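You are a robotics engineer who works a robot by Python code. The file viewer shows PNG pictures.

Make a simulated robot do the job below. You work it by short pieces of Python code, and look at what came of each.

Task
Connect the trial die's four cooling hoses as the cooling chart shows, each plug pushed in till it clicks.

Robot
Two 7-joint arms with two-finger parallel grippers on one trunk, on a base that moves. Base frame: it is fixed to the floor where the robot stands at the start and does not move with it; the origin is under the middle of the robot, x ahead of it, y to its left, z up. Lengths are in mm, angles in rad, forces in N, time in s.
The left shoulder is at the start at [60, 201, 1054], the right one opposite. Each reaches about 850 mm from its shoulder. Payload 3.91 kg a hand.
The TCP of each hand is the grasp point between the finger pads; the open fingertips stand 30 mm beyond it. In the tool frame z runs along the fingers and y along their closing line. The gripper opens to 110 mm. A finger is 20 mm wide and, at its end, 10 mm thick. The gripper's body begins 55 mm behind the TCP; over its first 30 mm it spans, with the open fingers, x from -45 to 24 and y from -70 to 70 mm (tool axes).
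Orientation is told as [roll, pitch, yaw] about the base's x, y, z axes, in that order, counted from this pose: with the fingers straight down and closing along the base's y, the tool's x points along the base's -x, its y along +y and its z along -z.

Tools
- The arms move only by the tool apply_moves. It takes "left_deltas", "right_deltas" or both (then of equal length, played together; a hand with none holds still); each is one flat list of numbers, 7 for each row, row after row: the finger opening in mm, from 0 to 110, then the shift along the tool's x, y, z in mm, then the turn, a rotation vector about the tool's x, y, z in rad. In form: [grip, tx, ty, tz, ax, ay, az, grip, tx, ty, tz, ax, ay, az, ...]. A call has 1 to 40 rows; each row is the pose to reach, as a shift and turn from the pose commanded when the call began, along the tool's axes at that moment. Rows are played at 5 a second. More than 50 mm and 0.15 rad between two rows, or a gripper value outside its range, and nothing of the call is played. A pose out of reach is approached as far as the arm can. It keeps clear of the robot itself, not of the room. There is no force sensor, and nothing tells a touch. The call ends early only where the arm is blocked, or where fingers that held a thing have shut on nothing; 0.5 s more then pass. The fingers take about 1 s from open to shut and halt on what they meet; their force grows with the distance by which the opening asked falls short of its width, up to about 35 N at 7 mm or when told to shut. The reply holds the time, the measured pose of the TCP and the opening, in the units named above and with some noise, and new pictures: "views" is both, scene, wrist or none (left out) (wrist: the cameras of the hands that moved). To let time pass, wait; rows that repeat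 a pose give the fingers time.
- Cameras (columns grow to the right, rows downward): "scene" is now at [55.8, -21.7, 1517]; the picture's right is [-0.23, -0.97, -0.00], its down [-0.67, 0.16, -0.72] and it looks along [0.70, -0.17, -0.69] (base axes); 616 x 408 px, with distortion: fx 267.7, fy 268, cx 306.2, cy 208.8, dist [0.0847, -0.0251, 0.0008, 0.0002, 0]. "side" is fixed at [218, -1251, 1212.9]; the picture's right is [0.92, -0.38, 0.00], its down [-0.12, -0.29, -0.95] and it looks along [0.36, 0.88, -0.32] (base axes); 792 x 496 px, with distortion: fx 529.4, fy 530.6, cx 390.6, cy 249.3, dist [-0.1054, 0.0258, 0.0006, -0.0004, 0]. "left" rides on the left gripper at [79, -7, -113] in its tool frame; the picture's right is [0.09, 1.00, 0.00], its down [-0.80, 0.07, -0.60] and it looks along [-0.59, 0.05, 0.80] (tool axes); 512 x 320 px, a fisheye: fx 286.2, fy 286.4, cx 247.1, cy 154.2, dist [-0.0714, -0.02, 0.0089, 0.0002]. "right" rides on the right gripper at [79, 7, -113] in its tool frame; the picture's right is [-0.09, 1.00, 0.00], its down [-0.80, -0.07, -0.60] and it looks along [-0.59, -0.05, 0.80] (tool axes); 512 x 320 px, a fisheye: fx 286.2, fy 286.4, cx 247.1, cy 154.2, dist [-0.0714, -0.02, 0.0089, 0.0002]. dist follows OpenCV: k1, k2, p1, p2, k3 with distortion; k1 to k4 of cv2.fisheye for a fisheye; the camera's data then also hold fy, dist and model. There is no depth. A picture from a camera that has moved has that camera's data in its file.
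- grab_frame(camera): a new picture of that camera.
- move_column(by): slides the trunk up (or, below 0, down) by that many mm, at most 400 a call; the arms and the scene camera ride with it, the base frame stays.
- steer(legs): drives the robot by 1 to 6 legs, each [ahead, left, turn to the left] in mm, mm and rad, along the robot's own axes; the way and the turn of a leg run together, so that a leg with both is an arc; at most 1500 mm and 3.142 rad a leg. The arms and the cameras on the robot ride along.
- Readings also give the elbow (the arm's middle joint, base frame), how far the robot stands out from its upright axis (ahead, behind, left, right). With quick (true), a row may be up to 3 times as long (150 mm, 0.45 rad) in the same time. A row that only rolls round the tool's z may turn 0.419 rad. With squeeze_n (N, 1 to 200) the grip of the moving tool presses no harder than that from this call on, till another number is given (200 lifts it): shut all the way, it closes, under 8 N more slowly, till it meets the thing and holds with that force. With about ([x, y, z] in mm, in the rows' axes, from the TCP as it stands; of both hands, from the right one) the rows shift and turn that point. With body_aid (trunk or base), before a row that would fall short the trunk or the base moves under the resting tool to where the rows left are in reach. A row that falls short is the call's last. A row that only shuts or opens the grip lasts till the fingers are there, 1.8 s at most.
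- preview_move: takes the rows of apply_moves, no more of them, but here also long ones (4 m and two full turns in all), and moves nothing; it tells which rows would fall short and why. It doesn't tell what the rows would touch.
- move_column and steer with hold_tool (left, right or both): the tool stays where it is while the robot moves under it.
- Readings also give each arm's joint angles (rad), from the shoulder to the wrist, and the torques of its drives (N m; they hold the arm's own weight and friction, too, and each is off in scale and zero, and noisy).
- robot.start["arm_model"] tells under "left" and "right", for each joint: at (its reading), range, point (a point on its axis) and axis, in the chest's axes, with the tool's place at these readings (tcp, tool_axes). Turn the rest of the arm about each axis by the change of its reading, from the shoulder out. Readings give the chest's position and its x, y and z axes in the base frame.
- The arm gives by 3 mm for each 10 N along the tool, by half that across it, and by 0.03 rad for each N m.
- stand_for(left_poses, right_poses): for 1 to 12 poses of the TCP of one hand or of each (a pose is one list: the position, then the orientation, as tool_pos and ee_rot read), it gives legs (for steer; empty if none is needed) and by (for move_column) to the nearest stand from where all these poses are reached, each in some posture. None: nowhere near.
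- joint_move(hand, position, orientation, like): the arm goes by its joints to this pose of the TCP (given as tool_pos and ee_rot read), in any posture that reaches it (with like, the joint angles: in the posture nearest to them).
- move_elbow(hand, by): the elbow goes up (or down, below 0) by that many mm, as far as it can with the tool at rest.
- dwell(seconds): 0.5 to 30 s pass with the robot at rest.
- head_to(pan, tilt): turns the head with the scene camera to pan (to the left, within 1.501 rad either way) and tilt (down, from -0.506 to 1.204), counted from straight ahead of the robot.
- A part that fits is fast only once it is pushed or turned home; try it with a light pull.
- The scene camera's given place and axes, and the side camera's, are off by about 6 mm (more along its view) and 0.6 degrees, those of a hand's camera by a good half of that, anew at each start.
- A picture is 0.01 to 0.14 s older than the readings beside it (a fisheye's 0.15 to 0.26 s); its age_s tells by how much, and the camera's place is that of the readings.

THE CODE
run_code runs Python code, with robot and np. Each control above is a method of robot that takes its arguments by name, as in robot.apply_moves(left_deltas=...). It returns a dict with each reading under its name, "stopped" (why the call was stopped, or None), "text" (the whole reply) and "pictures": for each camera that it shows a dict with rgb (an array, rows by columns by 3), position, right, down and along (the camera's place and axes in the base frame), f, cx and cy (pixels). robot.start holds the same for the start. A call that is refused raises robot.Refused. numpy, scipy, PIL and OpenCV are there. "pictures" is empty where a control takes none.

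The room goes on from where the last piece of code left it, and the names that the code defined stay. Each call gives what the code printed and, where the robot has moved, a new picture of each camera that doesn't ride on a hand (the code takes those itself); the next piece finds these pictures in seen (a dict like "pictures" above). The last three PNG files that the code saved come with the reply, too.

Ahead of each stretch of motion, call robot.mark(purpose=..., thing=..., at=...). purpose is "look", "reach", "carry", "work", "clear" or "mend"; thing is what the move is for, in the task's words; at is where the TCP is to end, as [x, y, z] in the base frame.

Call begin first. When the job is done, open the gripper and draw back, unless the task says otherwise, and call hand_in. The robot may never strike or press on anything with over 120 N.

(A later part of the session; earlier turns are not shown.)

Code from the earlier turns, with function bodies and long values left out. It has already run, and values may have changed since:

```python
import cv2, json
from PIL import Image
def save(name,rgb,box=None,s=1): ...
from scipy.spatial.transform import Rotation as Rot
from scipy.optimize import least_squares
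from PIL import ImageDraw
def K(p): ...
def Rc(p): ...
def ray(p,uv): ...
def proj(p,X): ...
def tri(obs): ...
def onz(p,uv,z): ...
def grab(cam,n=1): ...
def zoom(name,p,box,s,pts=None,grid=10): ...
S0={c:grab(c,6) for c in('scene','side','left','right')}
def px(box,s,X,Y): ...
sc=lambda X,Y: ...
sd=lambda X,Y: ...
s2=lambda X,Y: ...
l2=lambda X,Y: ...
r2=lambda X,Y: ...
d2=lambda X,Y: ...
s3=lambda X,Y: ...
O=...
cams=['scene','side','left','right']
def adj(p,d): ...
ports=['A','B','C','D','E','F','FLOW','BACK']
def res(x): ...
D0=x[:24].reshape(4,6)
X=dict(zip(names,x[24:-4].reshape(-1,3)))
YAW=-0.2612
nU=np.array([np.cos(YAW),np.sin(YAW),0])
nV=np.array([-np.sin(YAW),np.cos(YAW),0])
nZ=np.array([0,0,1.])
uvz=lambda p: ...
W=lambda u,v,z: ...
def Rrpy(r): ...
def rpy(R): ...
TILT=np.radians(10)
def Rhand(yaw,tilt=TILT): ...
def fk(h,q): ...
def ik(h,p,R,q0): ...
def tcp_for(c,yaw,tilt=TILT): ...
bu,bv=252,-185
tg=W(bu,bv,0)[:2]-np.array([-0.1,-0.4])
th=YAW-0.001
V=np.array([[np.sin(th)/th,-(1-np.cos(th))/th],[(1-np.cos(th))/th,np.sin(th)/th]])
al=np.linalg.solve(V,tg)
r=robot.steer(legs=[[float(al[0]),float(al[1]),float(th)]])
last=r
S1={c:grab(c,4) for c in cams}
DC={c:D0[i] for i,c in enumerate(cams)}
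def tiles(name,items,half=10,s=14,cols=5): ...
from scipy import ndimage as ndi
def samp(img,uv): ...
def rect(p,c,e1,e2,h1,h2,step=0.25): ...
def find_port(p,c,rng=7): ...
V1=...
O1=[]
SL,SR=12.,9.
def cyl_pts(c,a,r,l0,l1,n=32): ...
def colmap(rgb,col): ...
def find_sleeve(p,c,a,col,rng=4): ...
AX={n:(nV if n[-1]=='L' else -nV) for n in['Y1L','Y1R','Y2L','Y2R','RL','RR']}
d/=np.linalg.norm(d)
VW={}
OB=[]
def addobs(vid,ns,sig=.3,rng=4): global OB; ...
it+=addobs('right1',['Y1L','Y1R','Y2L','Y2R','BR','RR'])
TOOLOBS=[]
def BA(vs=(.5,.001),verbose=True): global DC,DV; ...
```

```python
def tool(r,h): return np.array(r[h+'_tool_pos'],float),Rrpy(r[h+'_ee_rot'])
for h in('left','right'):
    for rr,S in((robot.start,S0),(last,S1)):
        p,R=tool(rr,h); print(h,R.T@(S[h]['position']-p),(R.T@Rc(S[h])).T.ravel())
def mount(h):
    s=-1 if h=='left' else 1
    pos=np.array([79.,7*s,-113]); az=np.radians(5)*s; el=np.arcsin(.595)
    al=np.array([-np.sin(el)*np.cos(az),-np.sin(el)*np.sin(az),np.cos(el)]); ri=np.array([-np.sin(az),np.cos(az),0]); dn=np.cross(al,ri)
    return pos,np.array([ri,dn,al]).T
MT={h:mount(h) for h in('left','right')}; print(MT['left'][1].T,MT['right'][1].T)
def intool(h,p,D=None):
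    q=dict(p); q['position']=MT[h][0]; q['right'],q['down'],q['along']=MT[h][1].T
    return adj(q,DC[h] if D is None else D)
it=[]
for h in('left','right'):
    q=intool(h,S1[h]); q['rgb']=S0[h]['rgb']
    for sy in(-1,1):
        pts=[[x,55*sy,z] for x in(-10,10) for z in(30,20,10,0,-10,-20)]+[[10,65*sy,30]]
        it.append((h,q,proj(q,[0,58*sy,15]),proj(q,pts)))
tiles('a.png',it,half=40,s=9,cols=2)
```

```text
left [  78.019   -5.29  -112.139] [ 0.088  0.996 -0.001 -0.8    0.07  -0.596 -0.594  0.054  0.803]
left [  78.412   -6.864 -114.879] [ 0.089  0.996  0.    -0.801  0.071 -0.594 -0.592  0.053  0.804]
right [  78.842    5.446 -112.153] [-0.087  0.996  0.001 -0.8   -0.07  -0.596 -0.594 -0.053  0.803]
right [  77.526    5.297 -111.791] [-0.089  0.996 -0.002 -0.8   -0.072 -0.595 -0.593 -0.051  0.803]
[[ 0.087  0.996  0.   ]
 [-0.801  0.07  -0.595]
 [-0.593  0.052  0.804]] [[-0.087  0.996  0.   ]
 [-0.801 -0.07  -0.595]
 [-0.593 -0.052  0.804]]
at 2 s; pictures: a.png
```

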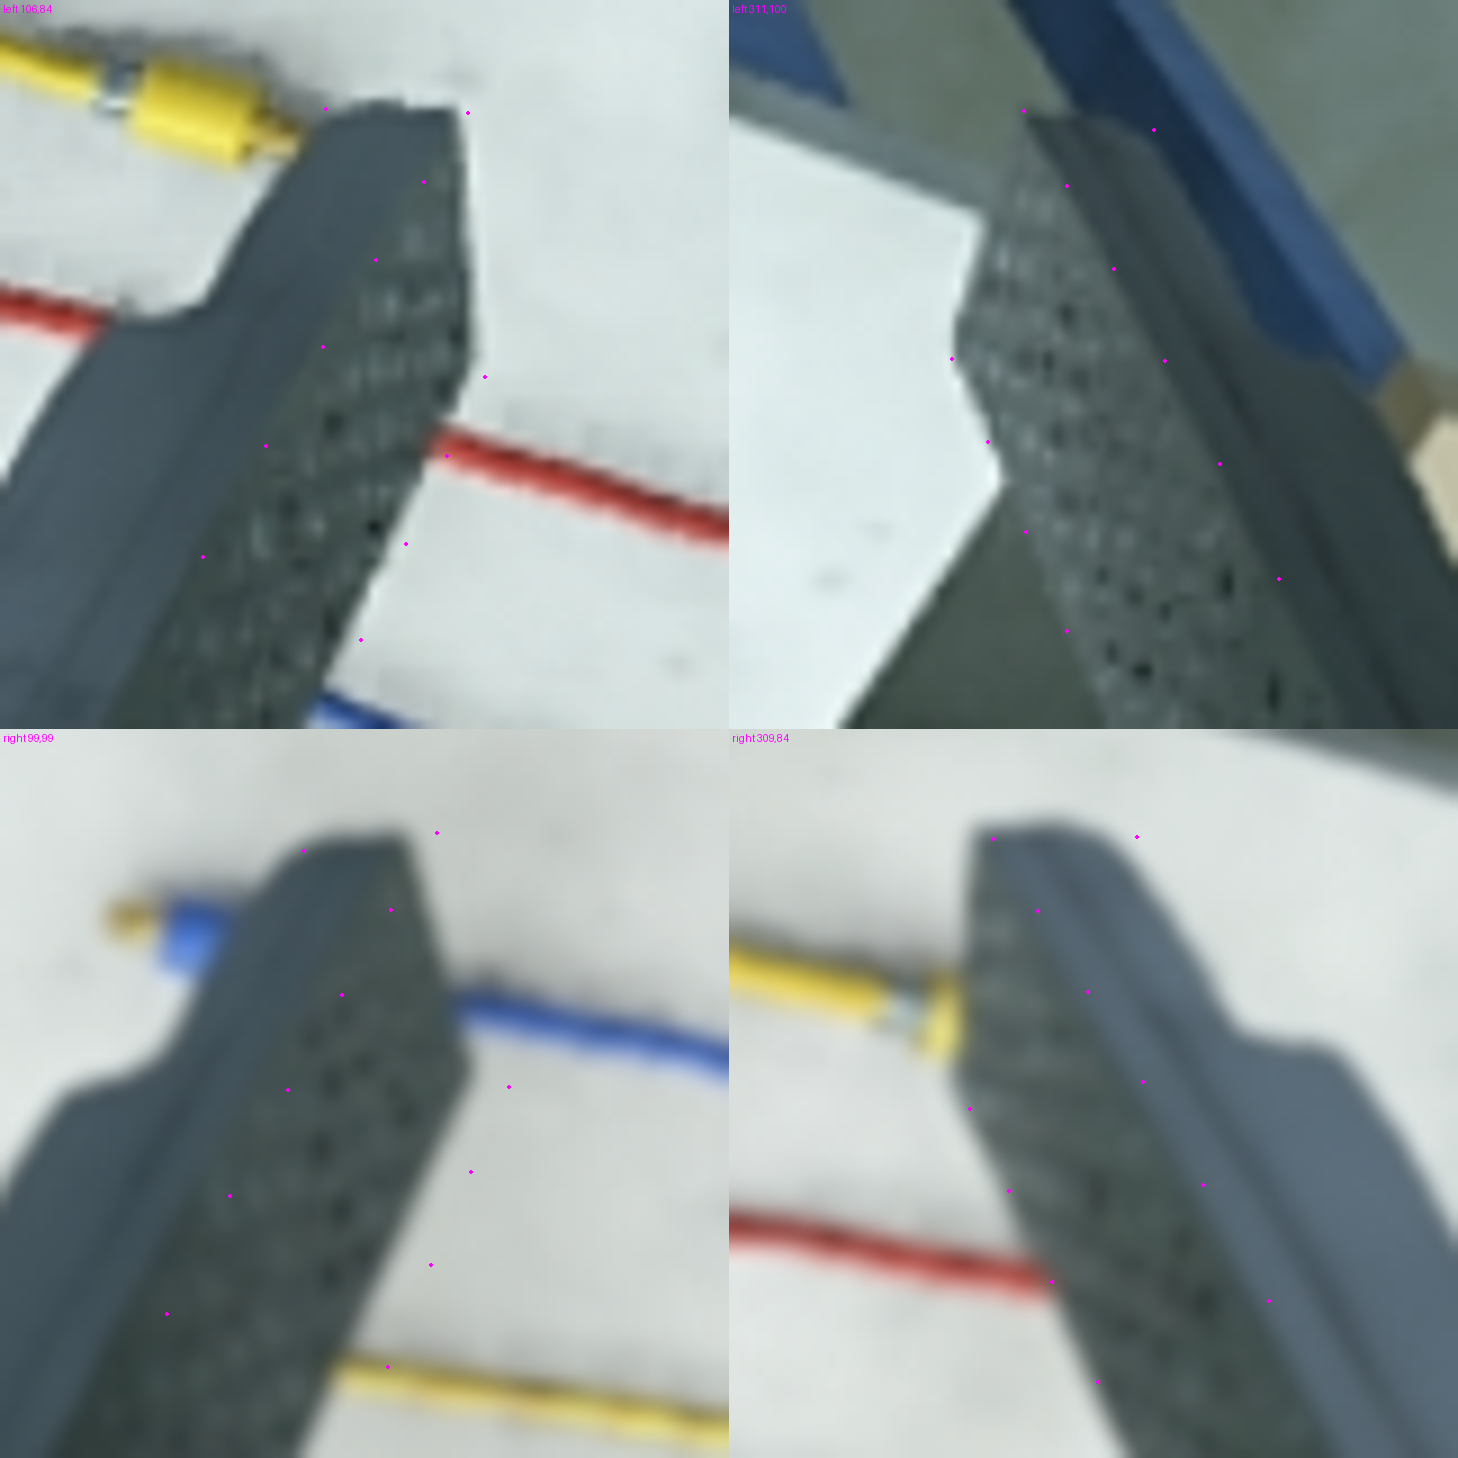

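```python
FT={'left':[([9.6,-55,30],px((106,84),9,457,108)),([-9.6,-55,30],px((106,84),9,476,362)),([9.6,55,30],px((311,100),9,295,113)),([-9.6,55,30],px((311,100),9,223,352))],
'right':[([9.6,-55,30],px((99,99),9,405,100)),([-9.6,-55,30],px((99,99),9,473,345)),([9.6,55,30],px((309,84),9,245,97)),([-9.6,55,30],px((309,84),9,223,356))]}
def ftres(D): return np.concatenate([(proj(intool(h,S1[h],D[h]),[a for a,b in FT[h]])-np.array([b for a,b in FT[h]])).ravel()/.5 for h in FT])
TOOLOBS[:]=[ftres]; BA(vs=(.3,.0007)); print(ftres(DC)*.5)
HH=('left','right')
def pose_from_cam(h,p):
    R=Rc(p)@MT[h][1].T; return p['position']-R@MT[h][0],R
def now(h): return pose_from_cam(h,grab(h))
CMD={h:now(h) for h in HH}; GR={h:110. for h in HH}
for h in HH: print(h,uvz(CMD[h][0]),rpy(CMD[h][1]))
from scipy.interpolate import CubicSpline,PchipInterpolator
def rows_of(h,path,base=None):
    p0,Rb=base or CMD[h]; out=[]
    for g,p,R in path: out+=[float(g),*map(float,Rb.T@(p-p0)),*map(float,Rot.from_matrix(Rb.T@R).as_rotvec())]
    return out
def curve(h,wps,start=None):
    # wps: (p,R,grip); smooth curve through them; returns f(s), needed length in rows at full speed
    p0,Rb=start or CMD[h]
    Y=np.array([np.r_[p0,0,0,0,GR[h]]]+[np.r_[p,Rot.from_matrix(R@Rb.T).as_rotvec(),g] for p,R,g in wps])
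    Y[:,:3]=uvz(Y[:,:3])
    d=np.diff(Y,axis=0); L=np.maximum(np.maximum(np.linalg.norm(d[:,:3],axis=1)/50,np.linalg.norm(d[:,3:6],axis=1)/.15),1e-3)
    s=np.r_[0,np.cumsum(L)]; sp=PchipInterpolator(s/s[-1],Y)
    def f(t):
        y=sp(t); return float(np.clip(y[6],0,110)),W(*y[:3]),Rot.from_rotvec(y[3:6]).as_matrix()@Rb
    return f,s[-1]
def plan(w,speed=.7,nmin=2,ease=.6):
    cs={h:curve(h,w[h]) for h in w}; n=max(nmin,int(np.ceil(max(c[1] for c in cs.values())/speed)))
    while True:
        t=np.arange(1,n+1)/n; t=(1-ease)*t+ease*(3*t*t-2*t**3)
        out={h:[cs[h][0](a) for a in t] for h in cs}; ok=True
        for h in out:
            pp,Rp=CMD[h]
            for g,p,R in out[h]:
                if np.linalg.norm(p-pp)>48 or Rot.from_matrix(R@Rp.T).magnitude()>.143: ok=False
                pp,Rp=p,R
        if ok: return out
        n+=1
def preview(pl):
    r=robot.preview_move(**{h+'_deltas':rows_of(h,pl[h]) for h in pl}); print(len(list(pl.values())[0]),'rows:',r['text'])
LOG=[]
def play(pl,quiet=False,**kw):
    global last
    r=robot.apply_moves(**{h+'_deltas':rows_of(h,pl[h]) for h in pl},**kw); last=r
    if r['stopped'] or 'short' in r['text']: print('!!',r['text'])
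    for h in pl:
        GR[h]=pl[h][-1][0]; CMD[h]=pl[h][-1][1:]
        p,R=now(h); LOG.append((h,CMD[h],(p,R),r))
        if not quiet: print('t',r['t'],h,'at',uvz(p).round(1),'err',uvz(p-CMD[h][0]).round(1),(uvz(Rot.from_matrix(R@CMD[h][1].T).as_rotvec())*1000).round(1),'read-cam',uvz(r[h+'_tool_pos']-p).round(1),'gap',r[h+'_finger_gap'],'\n   q',r[h+'_joint angles'],'tau',r[h+'_joint torques'])
    return r
GP=np.array([-2.5,0,23.])   # sleeve centre in the tool frame
def grasp_pose(n,up=0,back=0):
    a=AX[n]; R=Rhand(np.arctan2(a[1],a[0])); return X[n]-R@GP+up*nZ-back*a,R
pl=plan({'left':[(*grasp_pose('Y2L',50,15),44)],'right':[(*grasp_pose('Y2R',50,15),44)]})
preview(pl)
```

```text
cost 32.641364281545975 273 z [824.82  858.517 814.664] [0.959 1.198 1.699]
scene [ 0.076 -3.157 -0.717] [-8.228  3.798  3.122]
side [ 6.97   3.797 -5.646] [-1.531  7.475  3.519]
left [-1.931  0.194 -1.579] [-1.635  3.36  -6.121]
right [ 3.366 -0.104  3.245] [-5.057  7.948 -4.54 ]
   scene0 [0.049 0.038 0.014] [-0.206  0.394  0.09 ]
   left0 [-0.019  0.011  0.068] [-0.033  0.075  0.007]
   right0 [0.011 0.098 0.095] [-0.337  0.26  -0.181]
   scene1 [-0.049 -0.052 -0.016] [ 0.148 -0.345 -0.061]
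   left1 [ 0.07  -0.002 -0.056] [-0.026  0.06   0.066]
   right1 [-0.09  -0.133 -0.125] [ 0.237 -0.225 -0.141]
A [866.7  64.7 858.5]; B [866.7   4.4 858.5]; BACK [ 866.7 -510.3  858.5]; BL [759.1 249.1 824.8]; BR [ 648.1 -506.2  824.8]; C [866.8 -55.9 858.5]; D [ 866.8 -116.2  858.5]; E [ 866.8 -176.5  858.5]; F [ 866.9 -236.8  858.5]; FLOW [ 866.9 -425.6  858.5]; RL [630.3 278.  824.9]; RR [ 625.8 -349.6  824.8]; Y1L [562.7 -95.4 824.8]; Y1R [ 562.2 -582.7  824.9]; Y2L [ 772.5 -183.6  824.8]; Y2R [ 772.2 -671.1  824.8]; dBFR [ 868.4 -284.9  814.6]; dTFR [ 868.6 -285.1  906.7]; tFL [486.4 341.8 814.7]; tFR [ 487.2 -753.8  814.7]; 
[ 0.016  0.185 -0.174  0.361 -0.093 -0.307  0.143 -0.249 -0.043 -0.427  0.233 -0.289 -0.057  0.227  0.052  0.689]
left [ 625.422 -217.998 1161.799] [ 0.002  0.004 -0.264]
right [ 577.228 -590.939 1172.716] [ 0.002  0.003 -0.266]
16 rows: every row is in reach
at 2 s; pictures: scene, side
```

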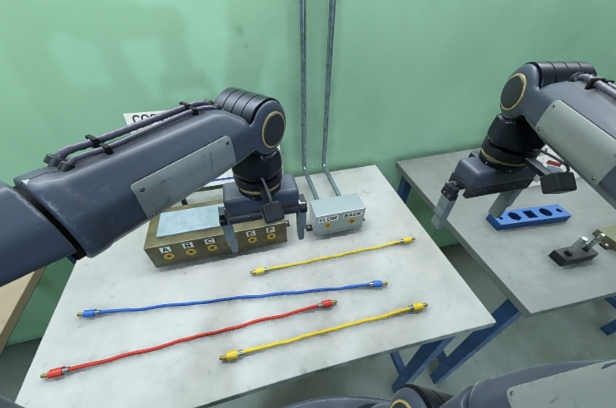

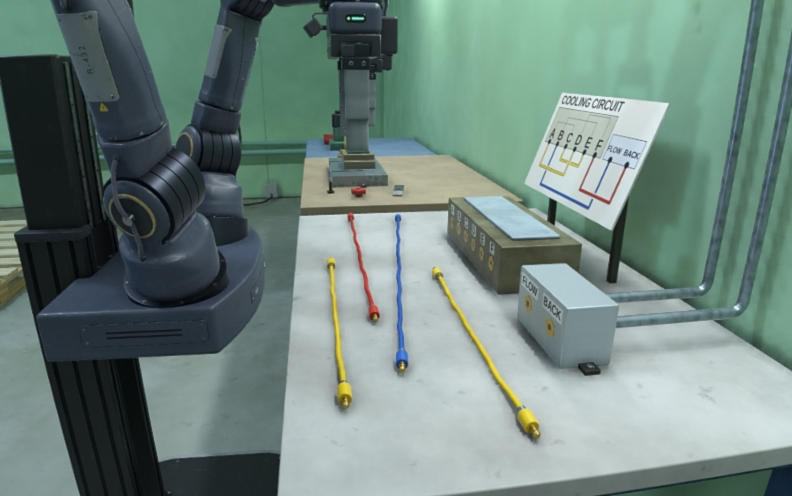

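```python
def mark(purpose,thing,p): robot.mark(purpose=purpose,thing=thing,at=[float(a) for a in p])
mark('reach','plugs of the first yellow cooling hose',grasp_pose('Y2L')[0])
r=play(pl); print(r['chest position'],r['robot x, y, heading'])
S2={c:grab(c,4) for c in cams}
ims=[]
for h,n in(('left','Y2L'),('right','Y2R')):
    p=adj(S2[h],DC[h]); ims.append(np.array(zoom(None,p,(0,0,512,230),3,pts=proj(p,np.vstack([cyl_pts(X[n],AX[n],SR,-SL,SL),[X[k] for k in ports]])),grid=20)))
save('a.png',np.vstack(ims))
```

```text
t 7.1 left at [ 770.  -204.2  897.5] err [-2.5  0.9  0.5] [-0.2  2.5 -4. ] read-cam [ 1.  -1.   0.1] gap 43.4 
   q [-0.744, 1.101, -0.445, 1.255, -0.075, 1.084, 2.094] tau [-5.03, -17.05, -1.09, -4.72, -0.11, 0.21, 0.02]
t 7.1 right at [ 769.6 -647.1  898.2] err [-2.6  2.5  1.1] [2.9 1.4 0.1] read-cam [-0.7  0.1  0.7] gap 43.0 
   q [0.258, 0.712, -0.208, 1.326, -0.429, 0.939, 1.388] tau [-5.67, -15.33, 1.13, -5.24, -0.27, -0.18, 0.12]
[191.3, -249.3, 1054.7] [188.5, -246.5, -0.26]
at 7 s; pictures: scene, side, a.png
```

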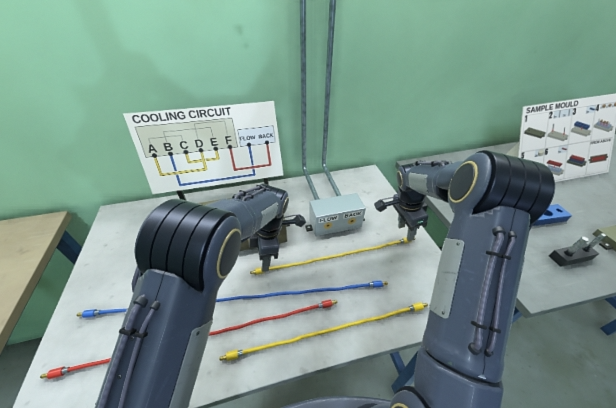

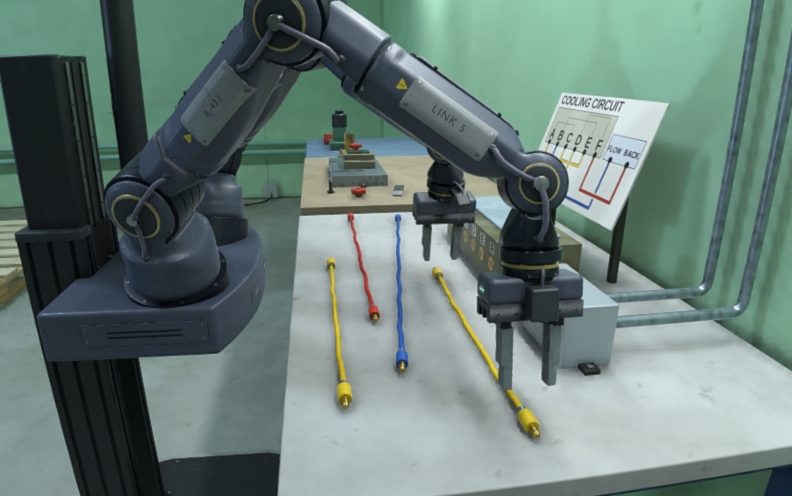

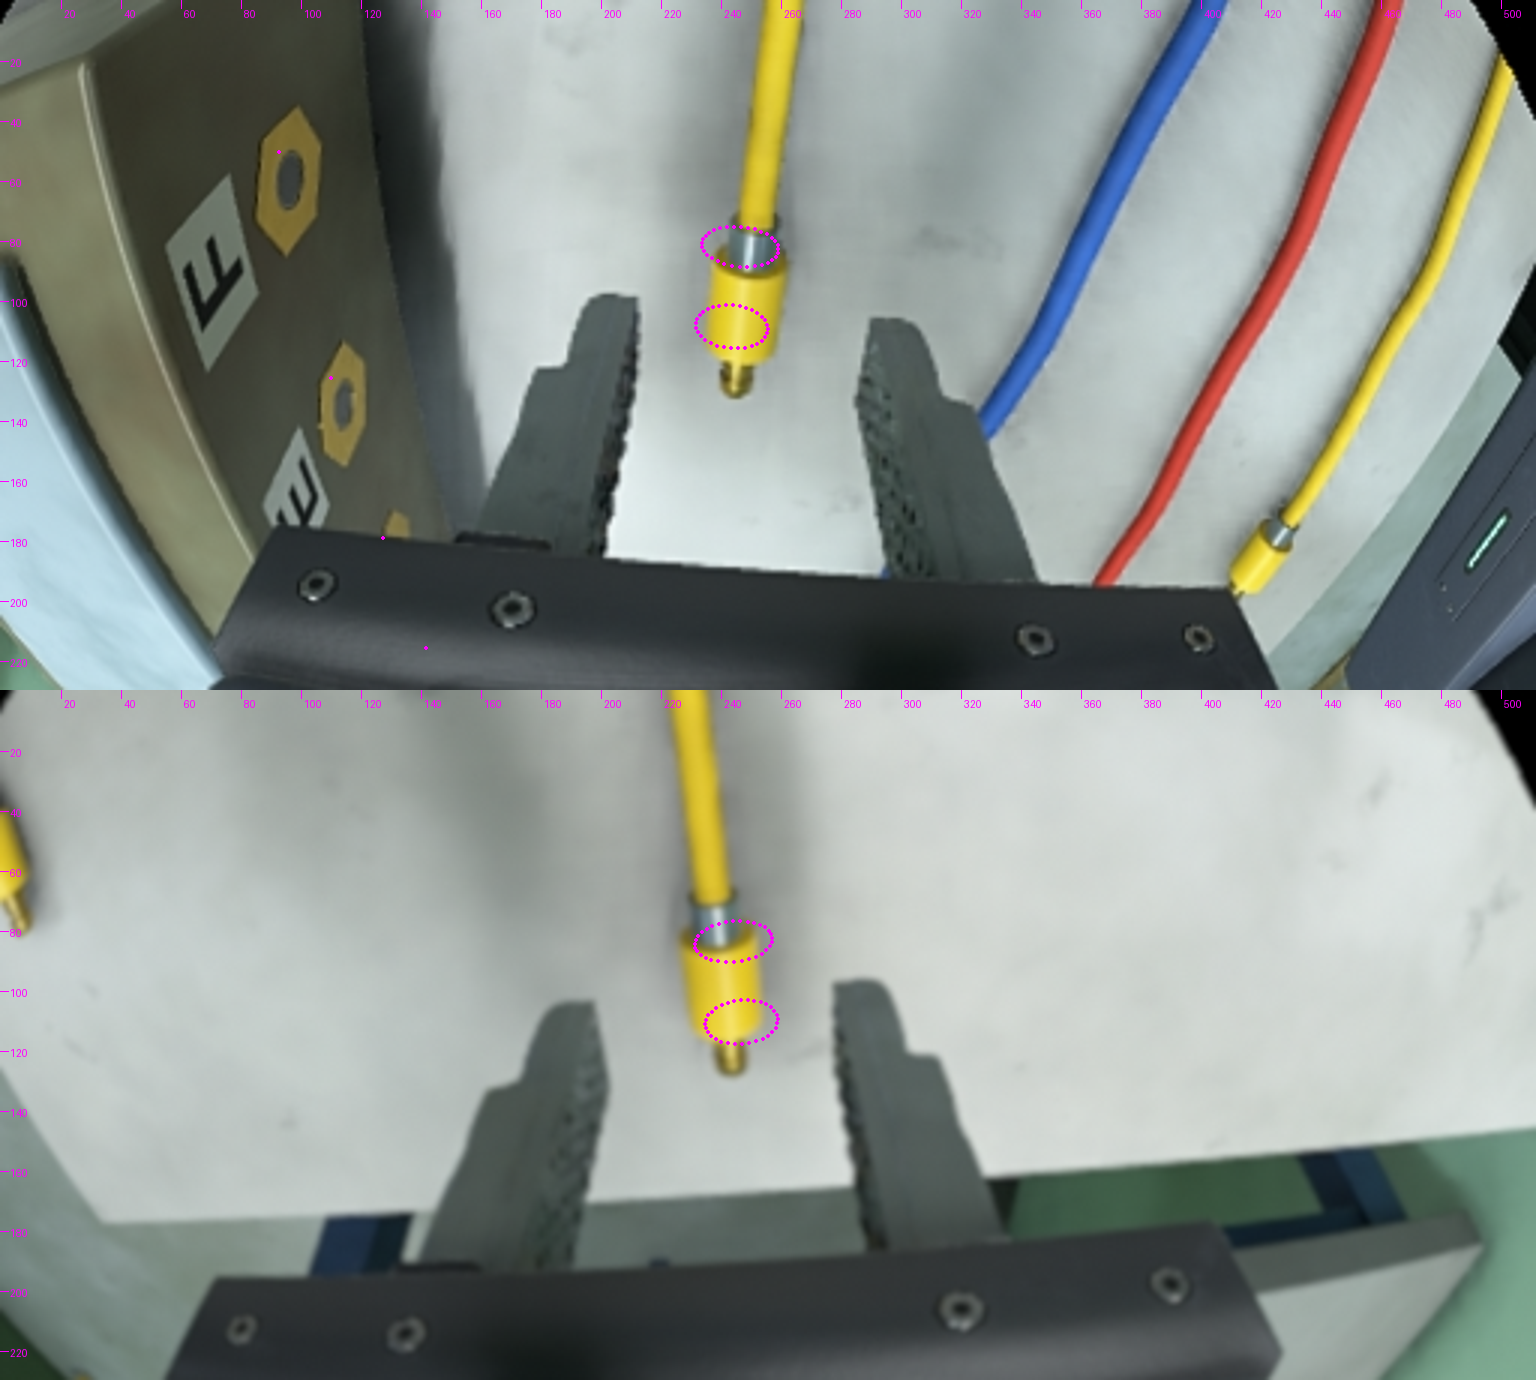

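```python
VW['left2']=('left',S2['left']);VW['right2']=('right',S2['right']);VW['scene2']=('scene',S2['scene'])
it=addobs('left2',['Y2L','Y1L','E','F'],.4,rng=9)+addobs('right2',['Y2R'],.4,rng=9)+addobs('scene2',['BL','RL','Y1L','Y1R','RR','BR','FLOW','BACK'])
tiles('a.png',it,half=24,s=6)
print(S1['scene']['position'],S2['scene']['position'],S1['scene']['along'],S2['scene']['along'])
for n in['BL','RL','Y1L','Y1R','FLOW']: print([o[2] for o in OB if o[0]==n and o[1] in('scene1','scene2')])
BA(vs=(1,.002))
it=[]
p=adj(S2['side'],DC['side'])
for h in HH:
    t,R=pose_from_cam(h,S2[h]); g=last[h+'_finger_gap']/2
    pts=[t+R@np.array([x,y,30]) for x in(-10,10) for y in(-g,g)]
    it.append((h,p,proj(p,t+R@[0,0,20]),proj(p,pts)))
tiles('b.png',it,half=36,s=10,cols=2)
```

```text
[ 238.4 -282.4 1517. ] [ 239.7 -282.9 1516.9] [ 0.631 -0.346 -0.694] [ 0.63  -0.346 -0.695]
[array([ 89.124, 312.93 ]), array([ 88.951, 313.174])]
[array([ 54.962, 372.327]), array([ 54.698, 372.669])]
[array([231.518, 354.58 ]), array([231.593, 354.766])]
[array([418.144, 305.902]), array([418.188, 306.179])]
[array([327.449, 225.179]), array([327.542, 225.202])]
cost 39.11074621891209 317 z [826.376 859.44  815.869] [1.385 1.579 2.019]
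scene [-0.858 -3.428 -0.853] [-9.292  4.761  2.883]
side [ 5.196  2.264 -3.737] [-1.922  7.536  4.938]
left [-1.652  0.487 -1.82 ] [ 0.205  1.967 -6.807]
right [3.494 0.215 3.244] [-3.041  7.301 -3.117]
   scene0 [ 0.083 -0.022  0.37 ] [-0.075  0.582  0.262]
   left0 [-0.135  0.049  0.538] [-0.242  0.588  0.849]
   right0 [0.061 0.185 0.374] [-0.676  0.875 -0.828]
   scene1 [-0.078 -0.065 -0.123] [-0.243 -0.225 -0.193]
   left1 [ 0.797 -0.311 -0.882] [0.255 0.452 0.807]
   right1 [ 0.499 -0.639 -1.503] [ 0.27   0.21  -1.118]
   left2 [ 0.145 -3.103 -1.983] [ 1.104 -0.005 -1.474]
   right2 [ 0.711 -0.272 -0.043] [0.218 0.478 0.097]
   scene2 [-0.058 -0.077 -0.256] [-0.141 -0.014  0.15 ]
A [864.7  64.1 859.5]; B [864.7   4.  859.5]; BACK [ 864.5 -509.4  859.4]; BL [757.1 248.  826.3]; BR [ 646.1 -505.4  826.3]; C [864.7 -56.  859.4]; D [ 864.7 -116.1  859.4]; E [ 864.7 -176.2  859.4]; F [ 864.7 -236.3  859.4]; FLOW [ 864.7 -424.9  859.4]; RL [628.7 276.6 826.4]; RR [ 624.  -349.   826.4]; Y1L [561.2 -95.2 826.4]; Y1R [ 560.5 -581.5  826.5]; Y2L [ 770.2 -183.6  826.3]; Y2R [ 769.7 -669.9  826.4]; dBFR [ 866.2 -284.6  815.7]; dTFR [ 866.4 -284.6  907.6]; tFL [485.3 340.9 816. ]; tFR [ 485.8 -752.8  815.9];
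at 7 s; pictures: a.png, b.png
```

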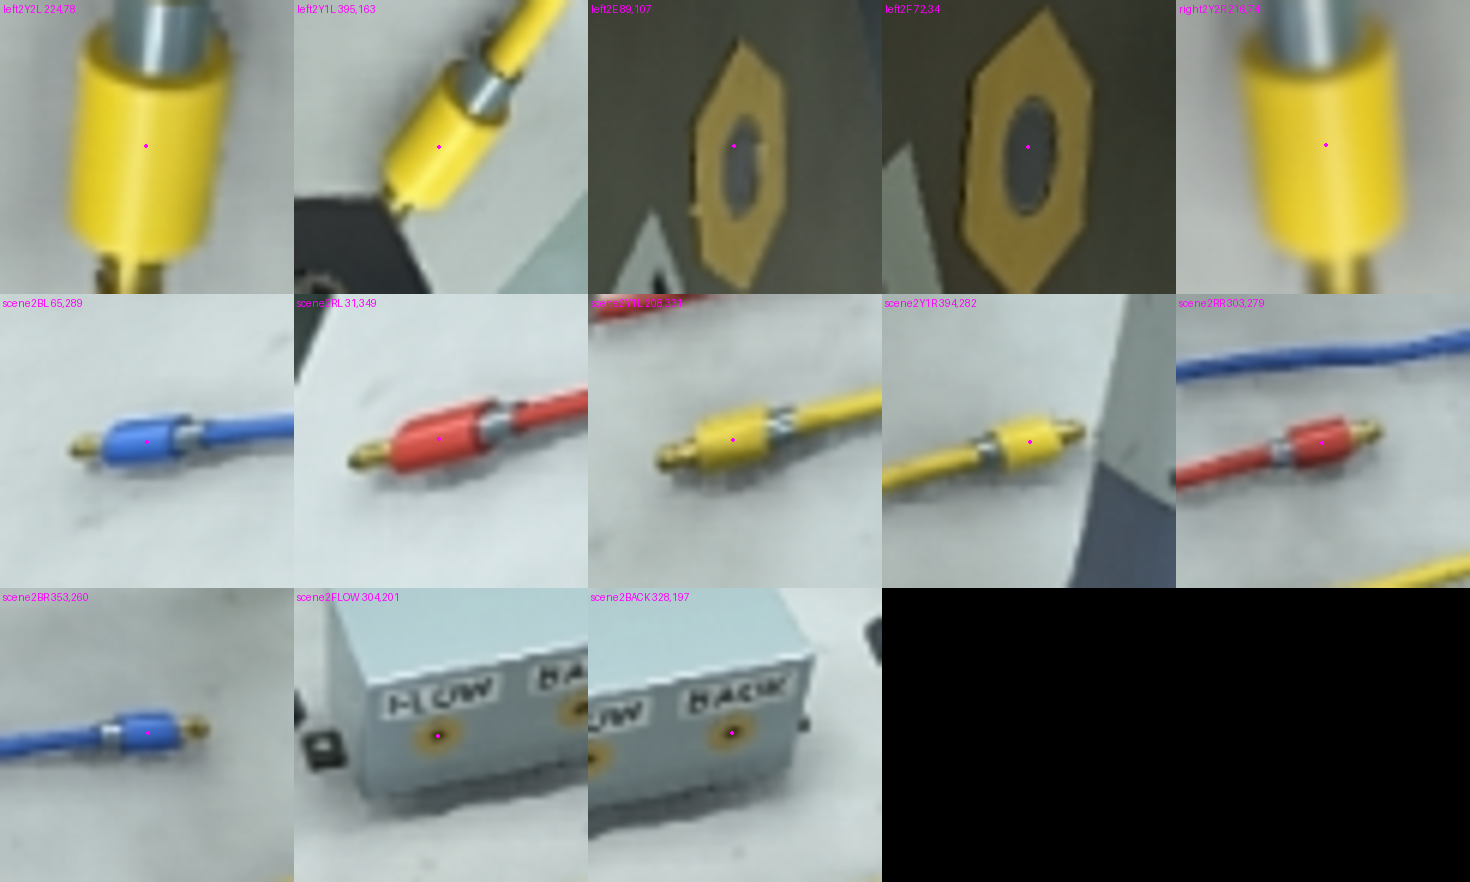

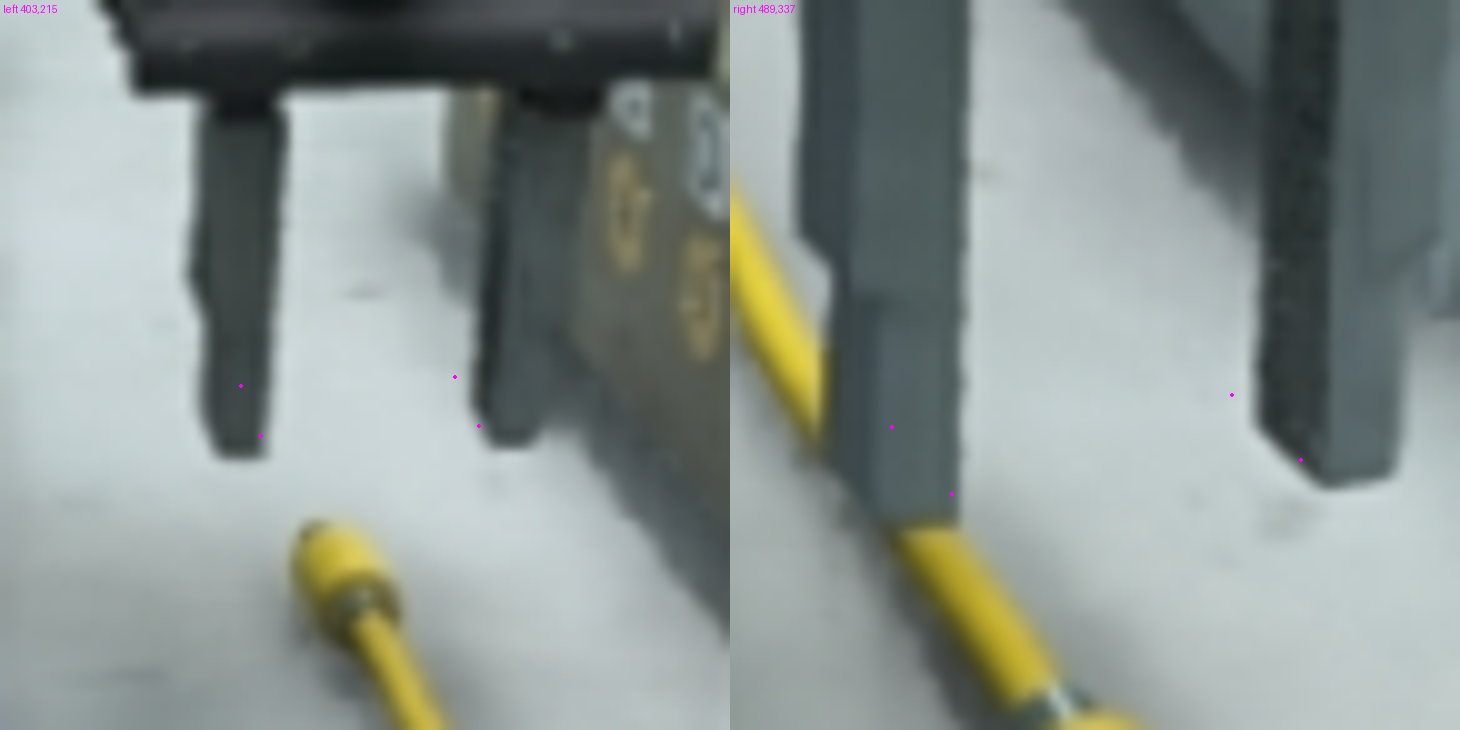

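```python
g=21.6
TS=[('left2',[9.8,g,30],px((403,215),10,266,459)),('left2',[9.8,-g,30],px((403,215),10,490,449)),('left2',[-9.8,-g,30],px((403,215),10,473,403)),
('right2',[-9.8,-g,30],px((489,337),10,230,527)),('right2',[-9.8,g,30],px((489,337),10,595,490)),('right2',[9.8,g,30],px((489,337),10,526,425))]
def BA(vs=(1.2,.002),verbose=True):
    global DC,DV,ZS
    ns=sorted({o[0] for o in OB}); vids=[v for v in VW if VW[v][0]!='side' and any(o[1]==v for o in OB)]
    byv={v:[o for o in OB if o[1]==v] for v in VW}; byv={v:o for v,o in byv.items() if o}
    nv=len(vids)
    def un(x): return dict(zip(cams,x[:24].reshape(4,6))),dict(zip(vids,x[24:24+6*nv].reshape(-1,6))),dict(zip(ns,x[24+6*nv:-3].reshape(-1,3))),x[-3:]
    def f(x):
        D,E,Y,(zp,zo,zt)=un(x); r=[]
        for v,ob in byv.items():
            c,p=VW[v]; q=adj(p,D[c]+E.get(v,0))
            r.append(((proj(q,[Y[o[0]] for o in ob])-np.array([o[2] for o in ob]))/np.array([[o[3]] for o in ob])).ravel())
        for i,c in enumerate(cams):
            k=1 if i<2 else .55; r+=[D[c][:3]/(k*np.array([4,4,6])),D[c][3:]/(k*.007)]
        for v in vids: r+=[E[v][:3]/vs[0],E[v][3:]/vs[1]]
        for fn in TOOLOBS: r.append(fn(D))
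        sdc=adj(S0['side'],D['side'])
        for v,pt,uv in TS:
            c,p=VW[v]; t,R=pose_from_cam(c,adj(p,E[v])); r.append((proj(sdc,t+R@pt)-uv)/.4)
        r+=[[(Y[n][2]-zp)/.3 for n in ns if n in AX],[(Y[n][2]-zo)/.2 for n in ports],[(Y[n][2]-zt)/1. for n in('dBFR','tFL','tFR')]]
        for a,b,c in zip('ABCD','BCDE','CDEF'): r.append((Y[a]+Y[c]-2*Y[b])/.05)
        return np.concatenate(r)
    x0=np.r_[np.concatenate([DC[c] for c in cams]),np.concatenate([DV.get(v,np.zeros(6)) for v in vids]),np.concatenate([X[n] for n in ns]),828,861,818]
    so=least_squares(f,x0,loss='soft_l1',f_scale=2,x_scale='jac'); DC,DV,Y,ZS=un(so.x); X.update(Y)
    sg=np.sqrt(np.diag(np.linalg.inv(so.jac.T@so.jac)))
    if verbose:
        print('cost',so.cost,len(so.fun),'z',ZS,sg[-3:])
        for c in cams: print(c,DC[c][:3],DC[c][3:]*1000)
        for v in vids[-10:]: print('  ',v,uvz(Rc(VW[v][1])@DV[v][:3]),DV[v][3:]*1000)
        for n in ns: print(n,uvz(X[n]).round(1),end='; ')
        print()
OB=[o for o in OB if not(o[1]=='left2' and o[0] in 'EF')]
OB+=[('E','left2',px((89,107),6,741-588,167),.4),('F','left2',px((72,34),6,1031-882,156),.4)]
BA()
p=adj(S2['left'],DC['left']+DV['left2'])
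im,A,B=rect(p,X['F'],-nV,-nZ,25,25,.1); im2,_,_=rect(p,X['Y2L'],nV,nU,50,25,.1)
p=adj(S2['right'],DC['right']+DV['right2']);im3,_,_=rect(p,X['Y2R'],-nV,-nU,50,25,.1)
p=adj(S1['left'],DC['left']+DV['left1']);im4,_,_=rect(p,X['Y2L']+10*nV,nV,nU,25,25,.1)
o=np.vstack([np.hstack([im,im2]),np.hstack([im4,im3])]); o=np.clip(o,0,255); o[::50,::50]=[255,0,255]; save('a.png',o)
```

```text
cost 51.79272645231302 329 z [828.457 862.97  819.114] [0.9   0.964 1.567]
scene [-0.027 -2.366 -0.179] [-7.007  3.809  3.378]
side [3.901 2.207 1.201] [0.336 8.027 1.097]
left [-1.72   0.239 -2.079] [-1.703  2.257 -6.526]
right [ 3.314 -0.085  3.132] [-5.009  8.162 -3.208]
   scene0 [ 0.759 -0.382 -0.621] [0.227 1.113 0.177]
   left0 [ 0.588 -0.369 -0.351] [-0.397 -0.378  0.25 ]
   right0 [ 0.597  0.242 -0.18 ] [-0.922  0.862 -0.967]
   scene1 [-0.166  0.222  0.3  ] [-0.448 -0.535 -0.144]
   left1 [-1.122  0.863  0.66 ] [0.164 0.371 0.339]
   right1 [-1.632  1.554  0.961] [-0.157  1.161 -1.276]
   left2 [ 0.276 -3.215 -0.397] [ 0.838  0.821 -0.241]
   right2 [ 0.516  0.222 -0.54 ] [0.461 0.078 0.318]
   scene2 [-0.297  0.302  0.438] [-0.294 -0.242  0.235]
A [862.8  63.1 863. ]; B [862.8   3.2 863. ]; BACK [ 862.7 -508.   862.9]; BL [756.6 247.  828.4]; BR [ 646.  -504.2  828.4]; C [862.8 -56.6 863. ]; D [ 862.8 -116.4  863. ]; E [ 862.7 -176.3  863. ]; F [ 862.7 -236.1  863. ]; FLOW [ 862.9 -423.8  862.9]; RL [628.5 275.3 828.5]; RR [ 624.  -348.3  828.5]; Y1L [561.4 -95.5 828.4]; Y1R [ 560.7 -579.8  828.6]; Y2L [ 770.  -183.7  828.3]; Y2R [ 769.5 -668.   828.5]; dBFR [ 864.6 -283.8  819.1]; dTFR [ 864.6 -283.9  910.6]; tFL [485.3 338.5 819.1]; tFR [ 485.8 -749.3  819.1];
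at 7 s; pictures: a.png
```

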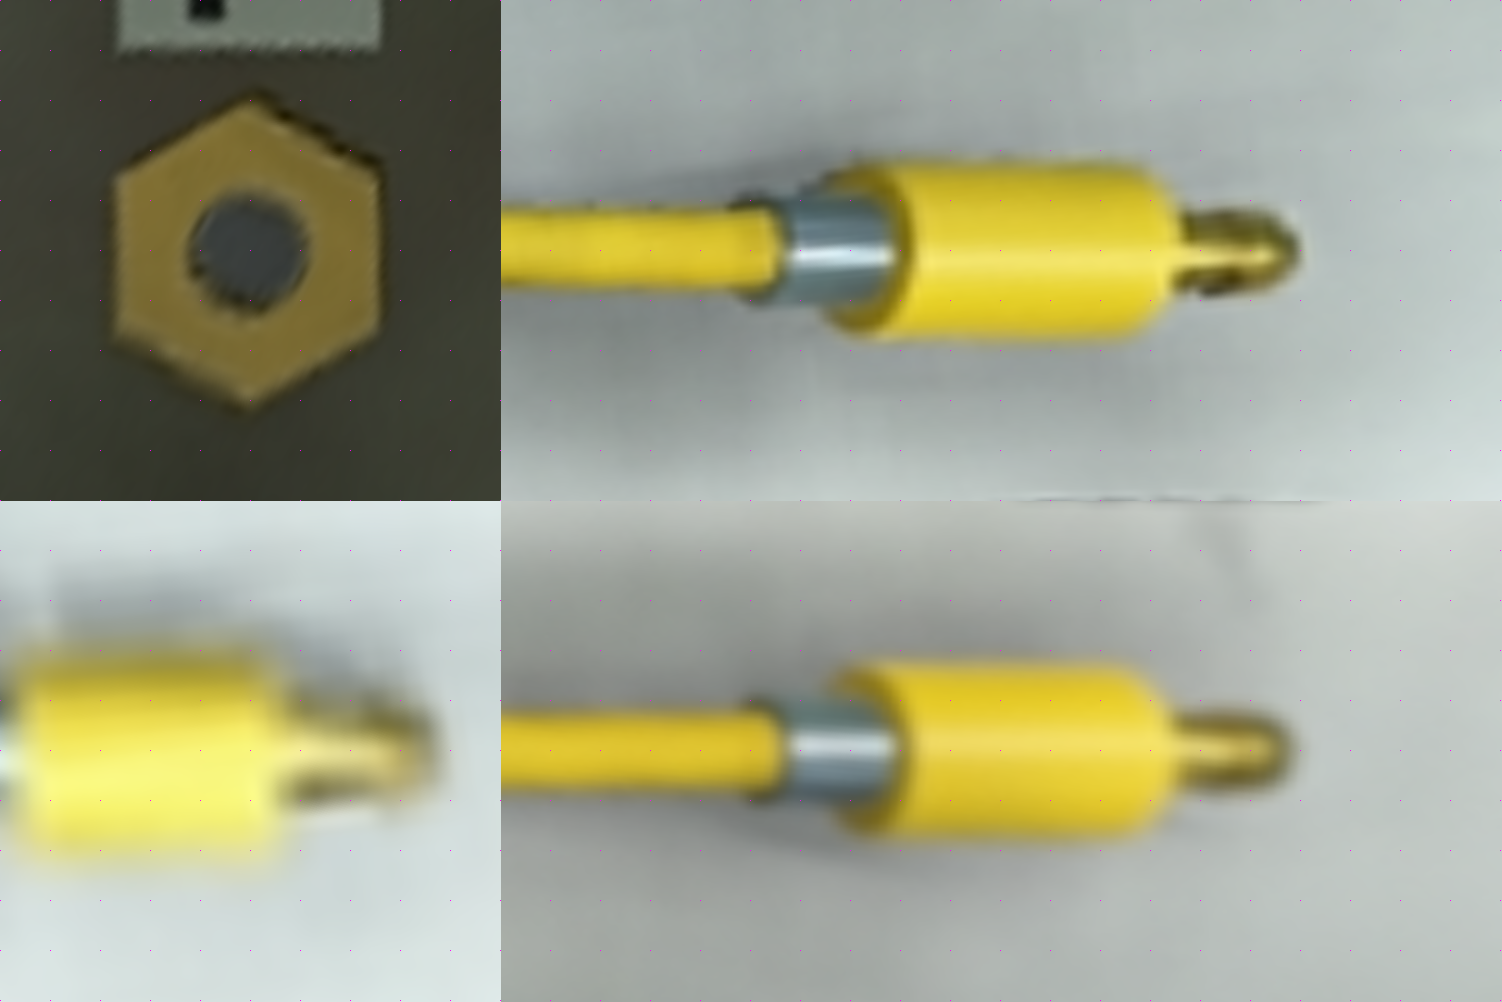

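```python
SL,SR,TIP=13.,8.9,29.
GP=np.array([-2.0,0,24.3])
def truepose(v): c,p=VW[v]; return pose_from_cam(c,adj(p,DV[v]))
for h in HH: CMD[h]=truepose(h+'2')
pl=plan({'left':[(*grasp_pose('Y2L'),36)],'right':[(*grasp_pose('Y2R'),36)]},speed=.25,ease=1)
r=play(pl)
S3={c:grab(c,4) for c in('left','right','side')}
def plugpts(c,a): return np.vstack([cyl_pts(c,a,SR,-SL,SL),c+TIP*a])
AT=np.array([-np.cos(TILT),0,np.sin(TILT)])
def showhands(S,hs=HH,name='a.png'):
    ims=[];it=[];sdc=adj(S['side'],DC['side'])
    for h in hs:
        q=intool(h,S[h]); ims.append(np.array(zoom(None,q,(180,60,310,190),5.6,pts=proj(q,plugpts(GP,AT)),grid=10)))
        t,R=CMD[h]; g=last[h+'_finger_gap']/2
        it.append((h,sdc,proj(sdc,t+R@[0,0,20]),proj(sdc,[t+R@np.array([x,y,30]) for x in(-10,10) for y in(-g,g)])))
    save(name,np.hstack(ims)); tiles('b.png',it,half=36,s=10,cols=len(hs))
showhands(S3)
```

```text
t 8.2 left at [ 770.1 -186.1  852.8] err [0.1 3.8 1. ] [-1.6 -3.9  7.3] read-cam [-0.9  0.2 -0.3] gap 36.0 
   q [-0.703, 1.148, -0.45, 1.318, -0.073, 0.958, 2.086] tau [-5.45, -17.25, -1.34, -3.77, -0.1, 0.07, 0.05]
t 8.2 right at [ 767.5 -662.8  853.9] err [-2.  -1.   1.8] [ 1.1 -5.4  1.7] read-cam [0.9 1.4 0. ] gap 35.8 
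   q [0.314, 0.792, -0.215, 1.314, -0.422, 0.845, 1.367] tau [-5.79, -16.25, 0.88, -4.96, -0.32, -0.2, 0.12]
at 8 s; pictures: scene, side, a.png, b.png
```

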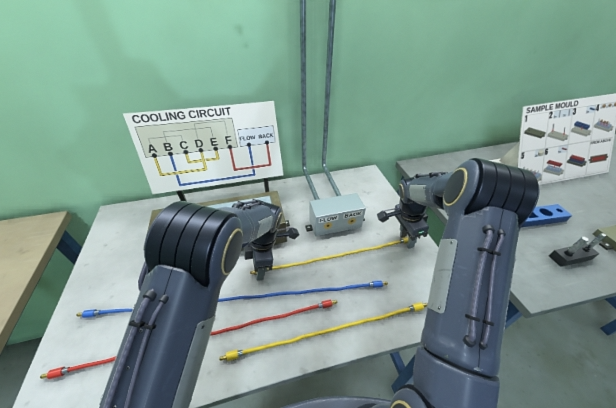

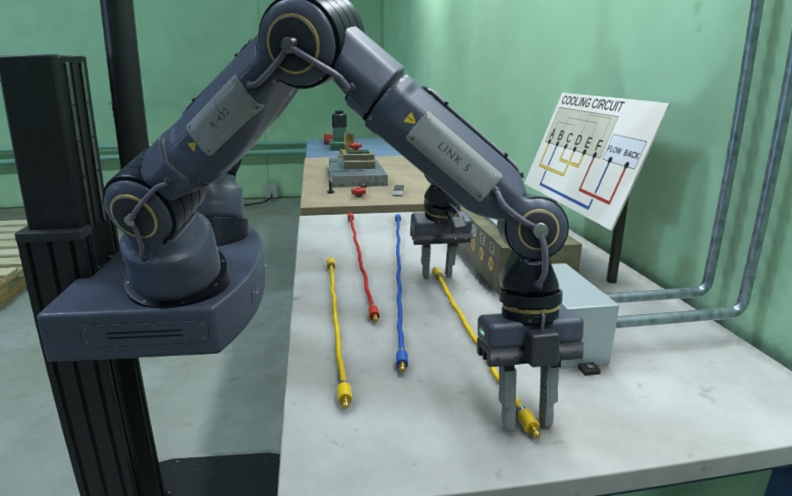

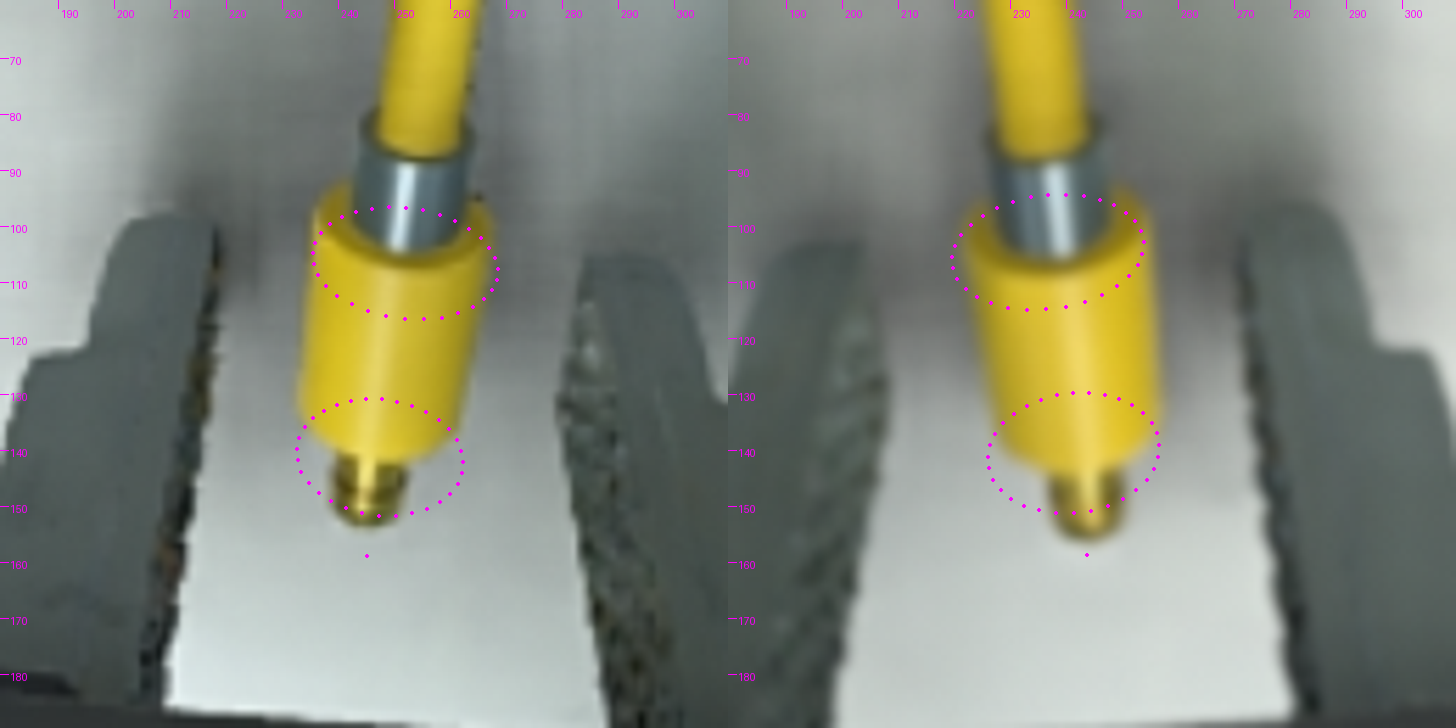

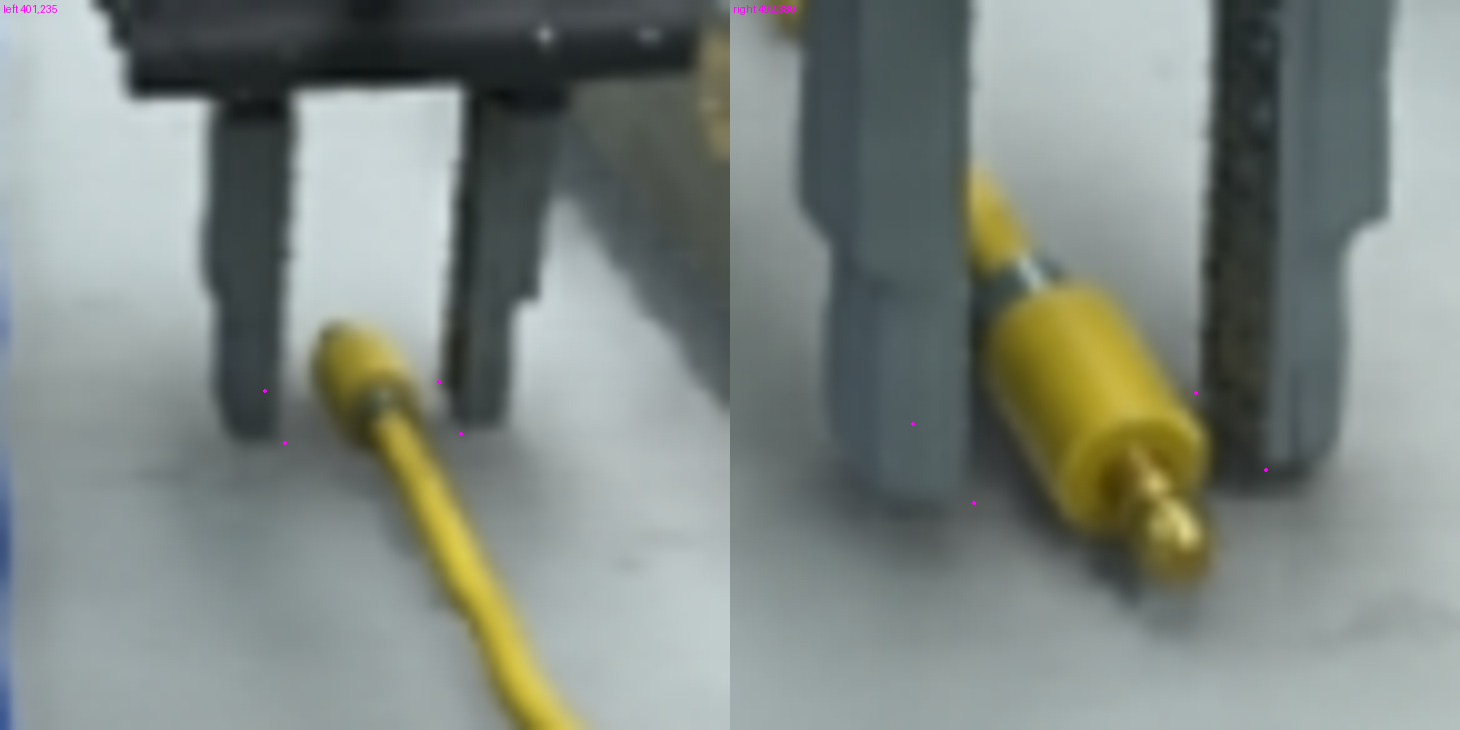

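```python
print(len(pl['left']),S3['left']['age_s'],S3['left']['r'])
S3b={c:grab(c,4) for c in('left','right','side')}
for h in HH: print(S3b[h]['age_s'],S3b[h]['r'],uvz(pose_from_cam(h,S3b[h])[0]),uvz(pose_from_cam(h,S3[h])[0]),np.abs(S3b[h]['rgb']-S3[h]['rgb']).mean())
showhands(S3b)
print([m for m in dir(robot) if not m.startswith('_')])
```

```text
4 0.263 {'stopped': None, 'text': 'taken', 'taken': ''}
0.263 {'stopped': None, 'text': 'taken', 'taken': ''} [ 770.12  -186.133  852.849] [ 770.12  -186.133  852.849] 1.3796045939127604
0.195 {'stopped': None, 'text': 'taken', 'taken': ''} [ 767.462 -662.788  853.892] [ 767.462 -662.788  853.892] 1.7445287068684896
['Refused', 'start']
at 8 s; pictures: a.png, b.png
```

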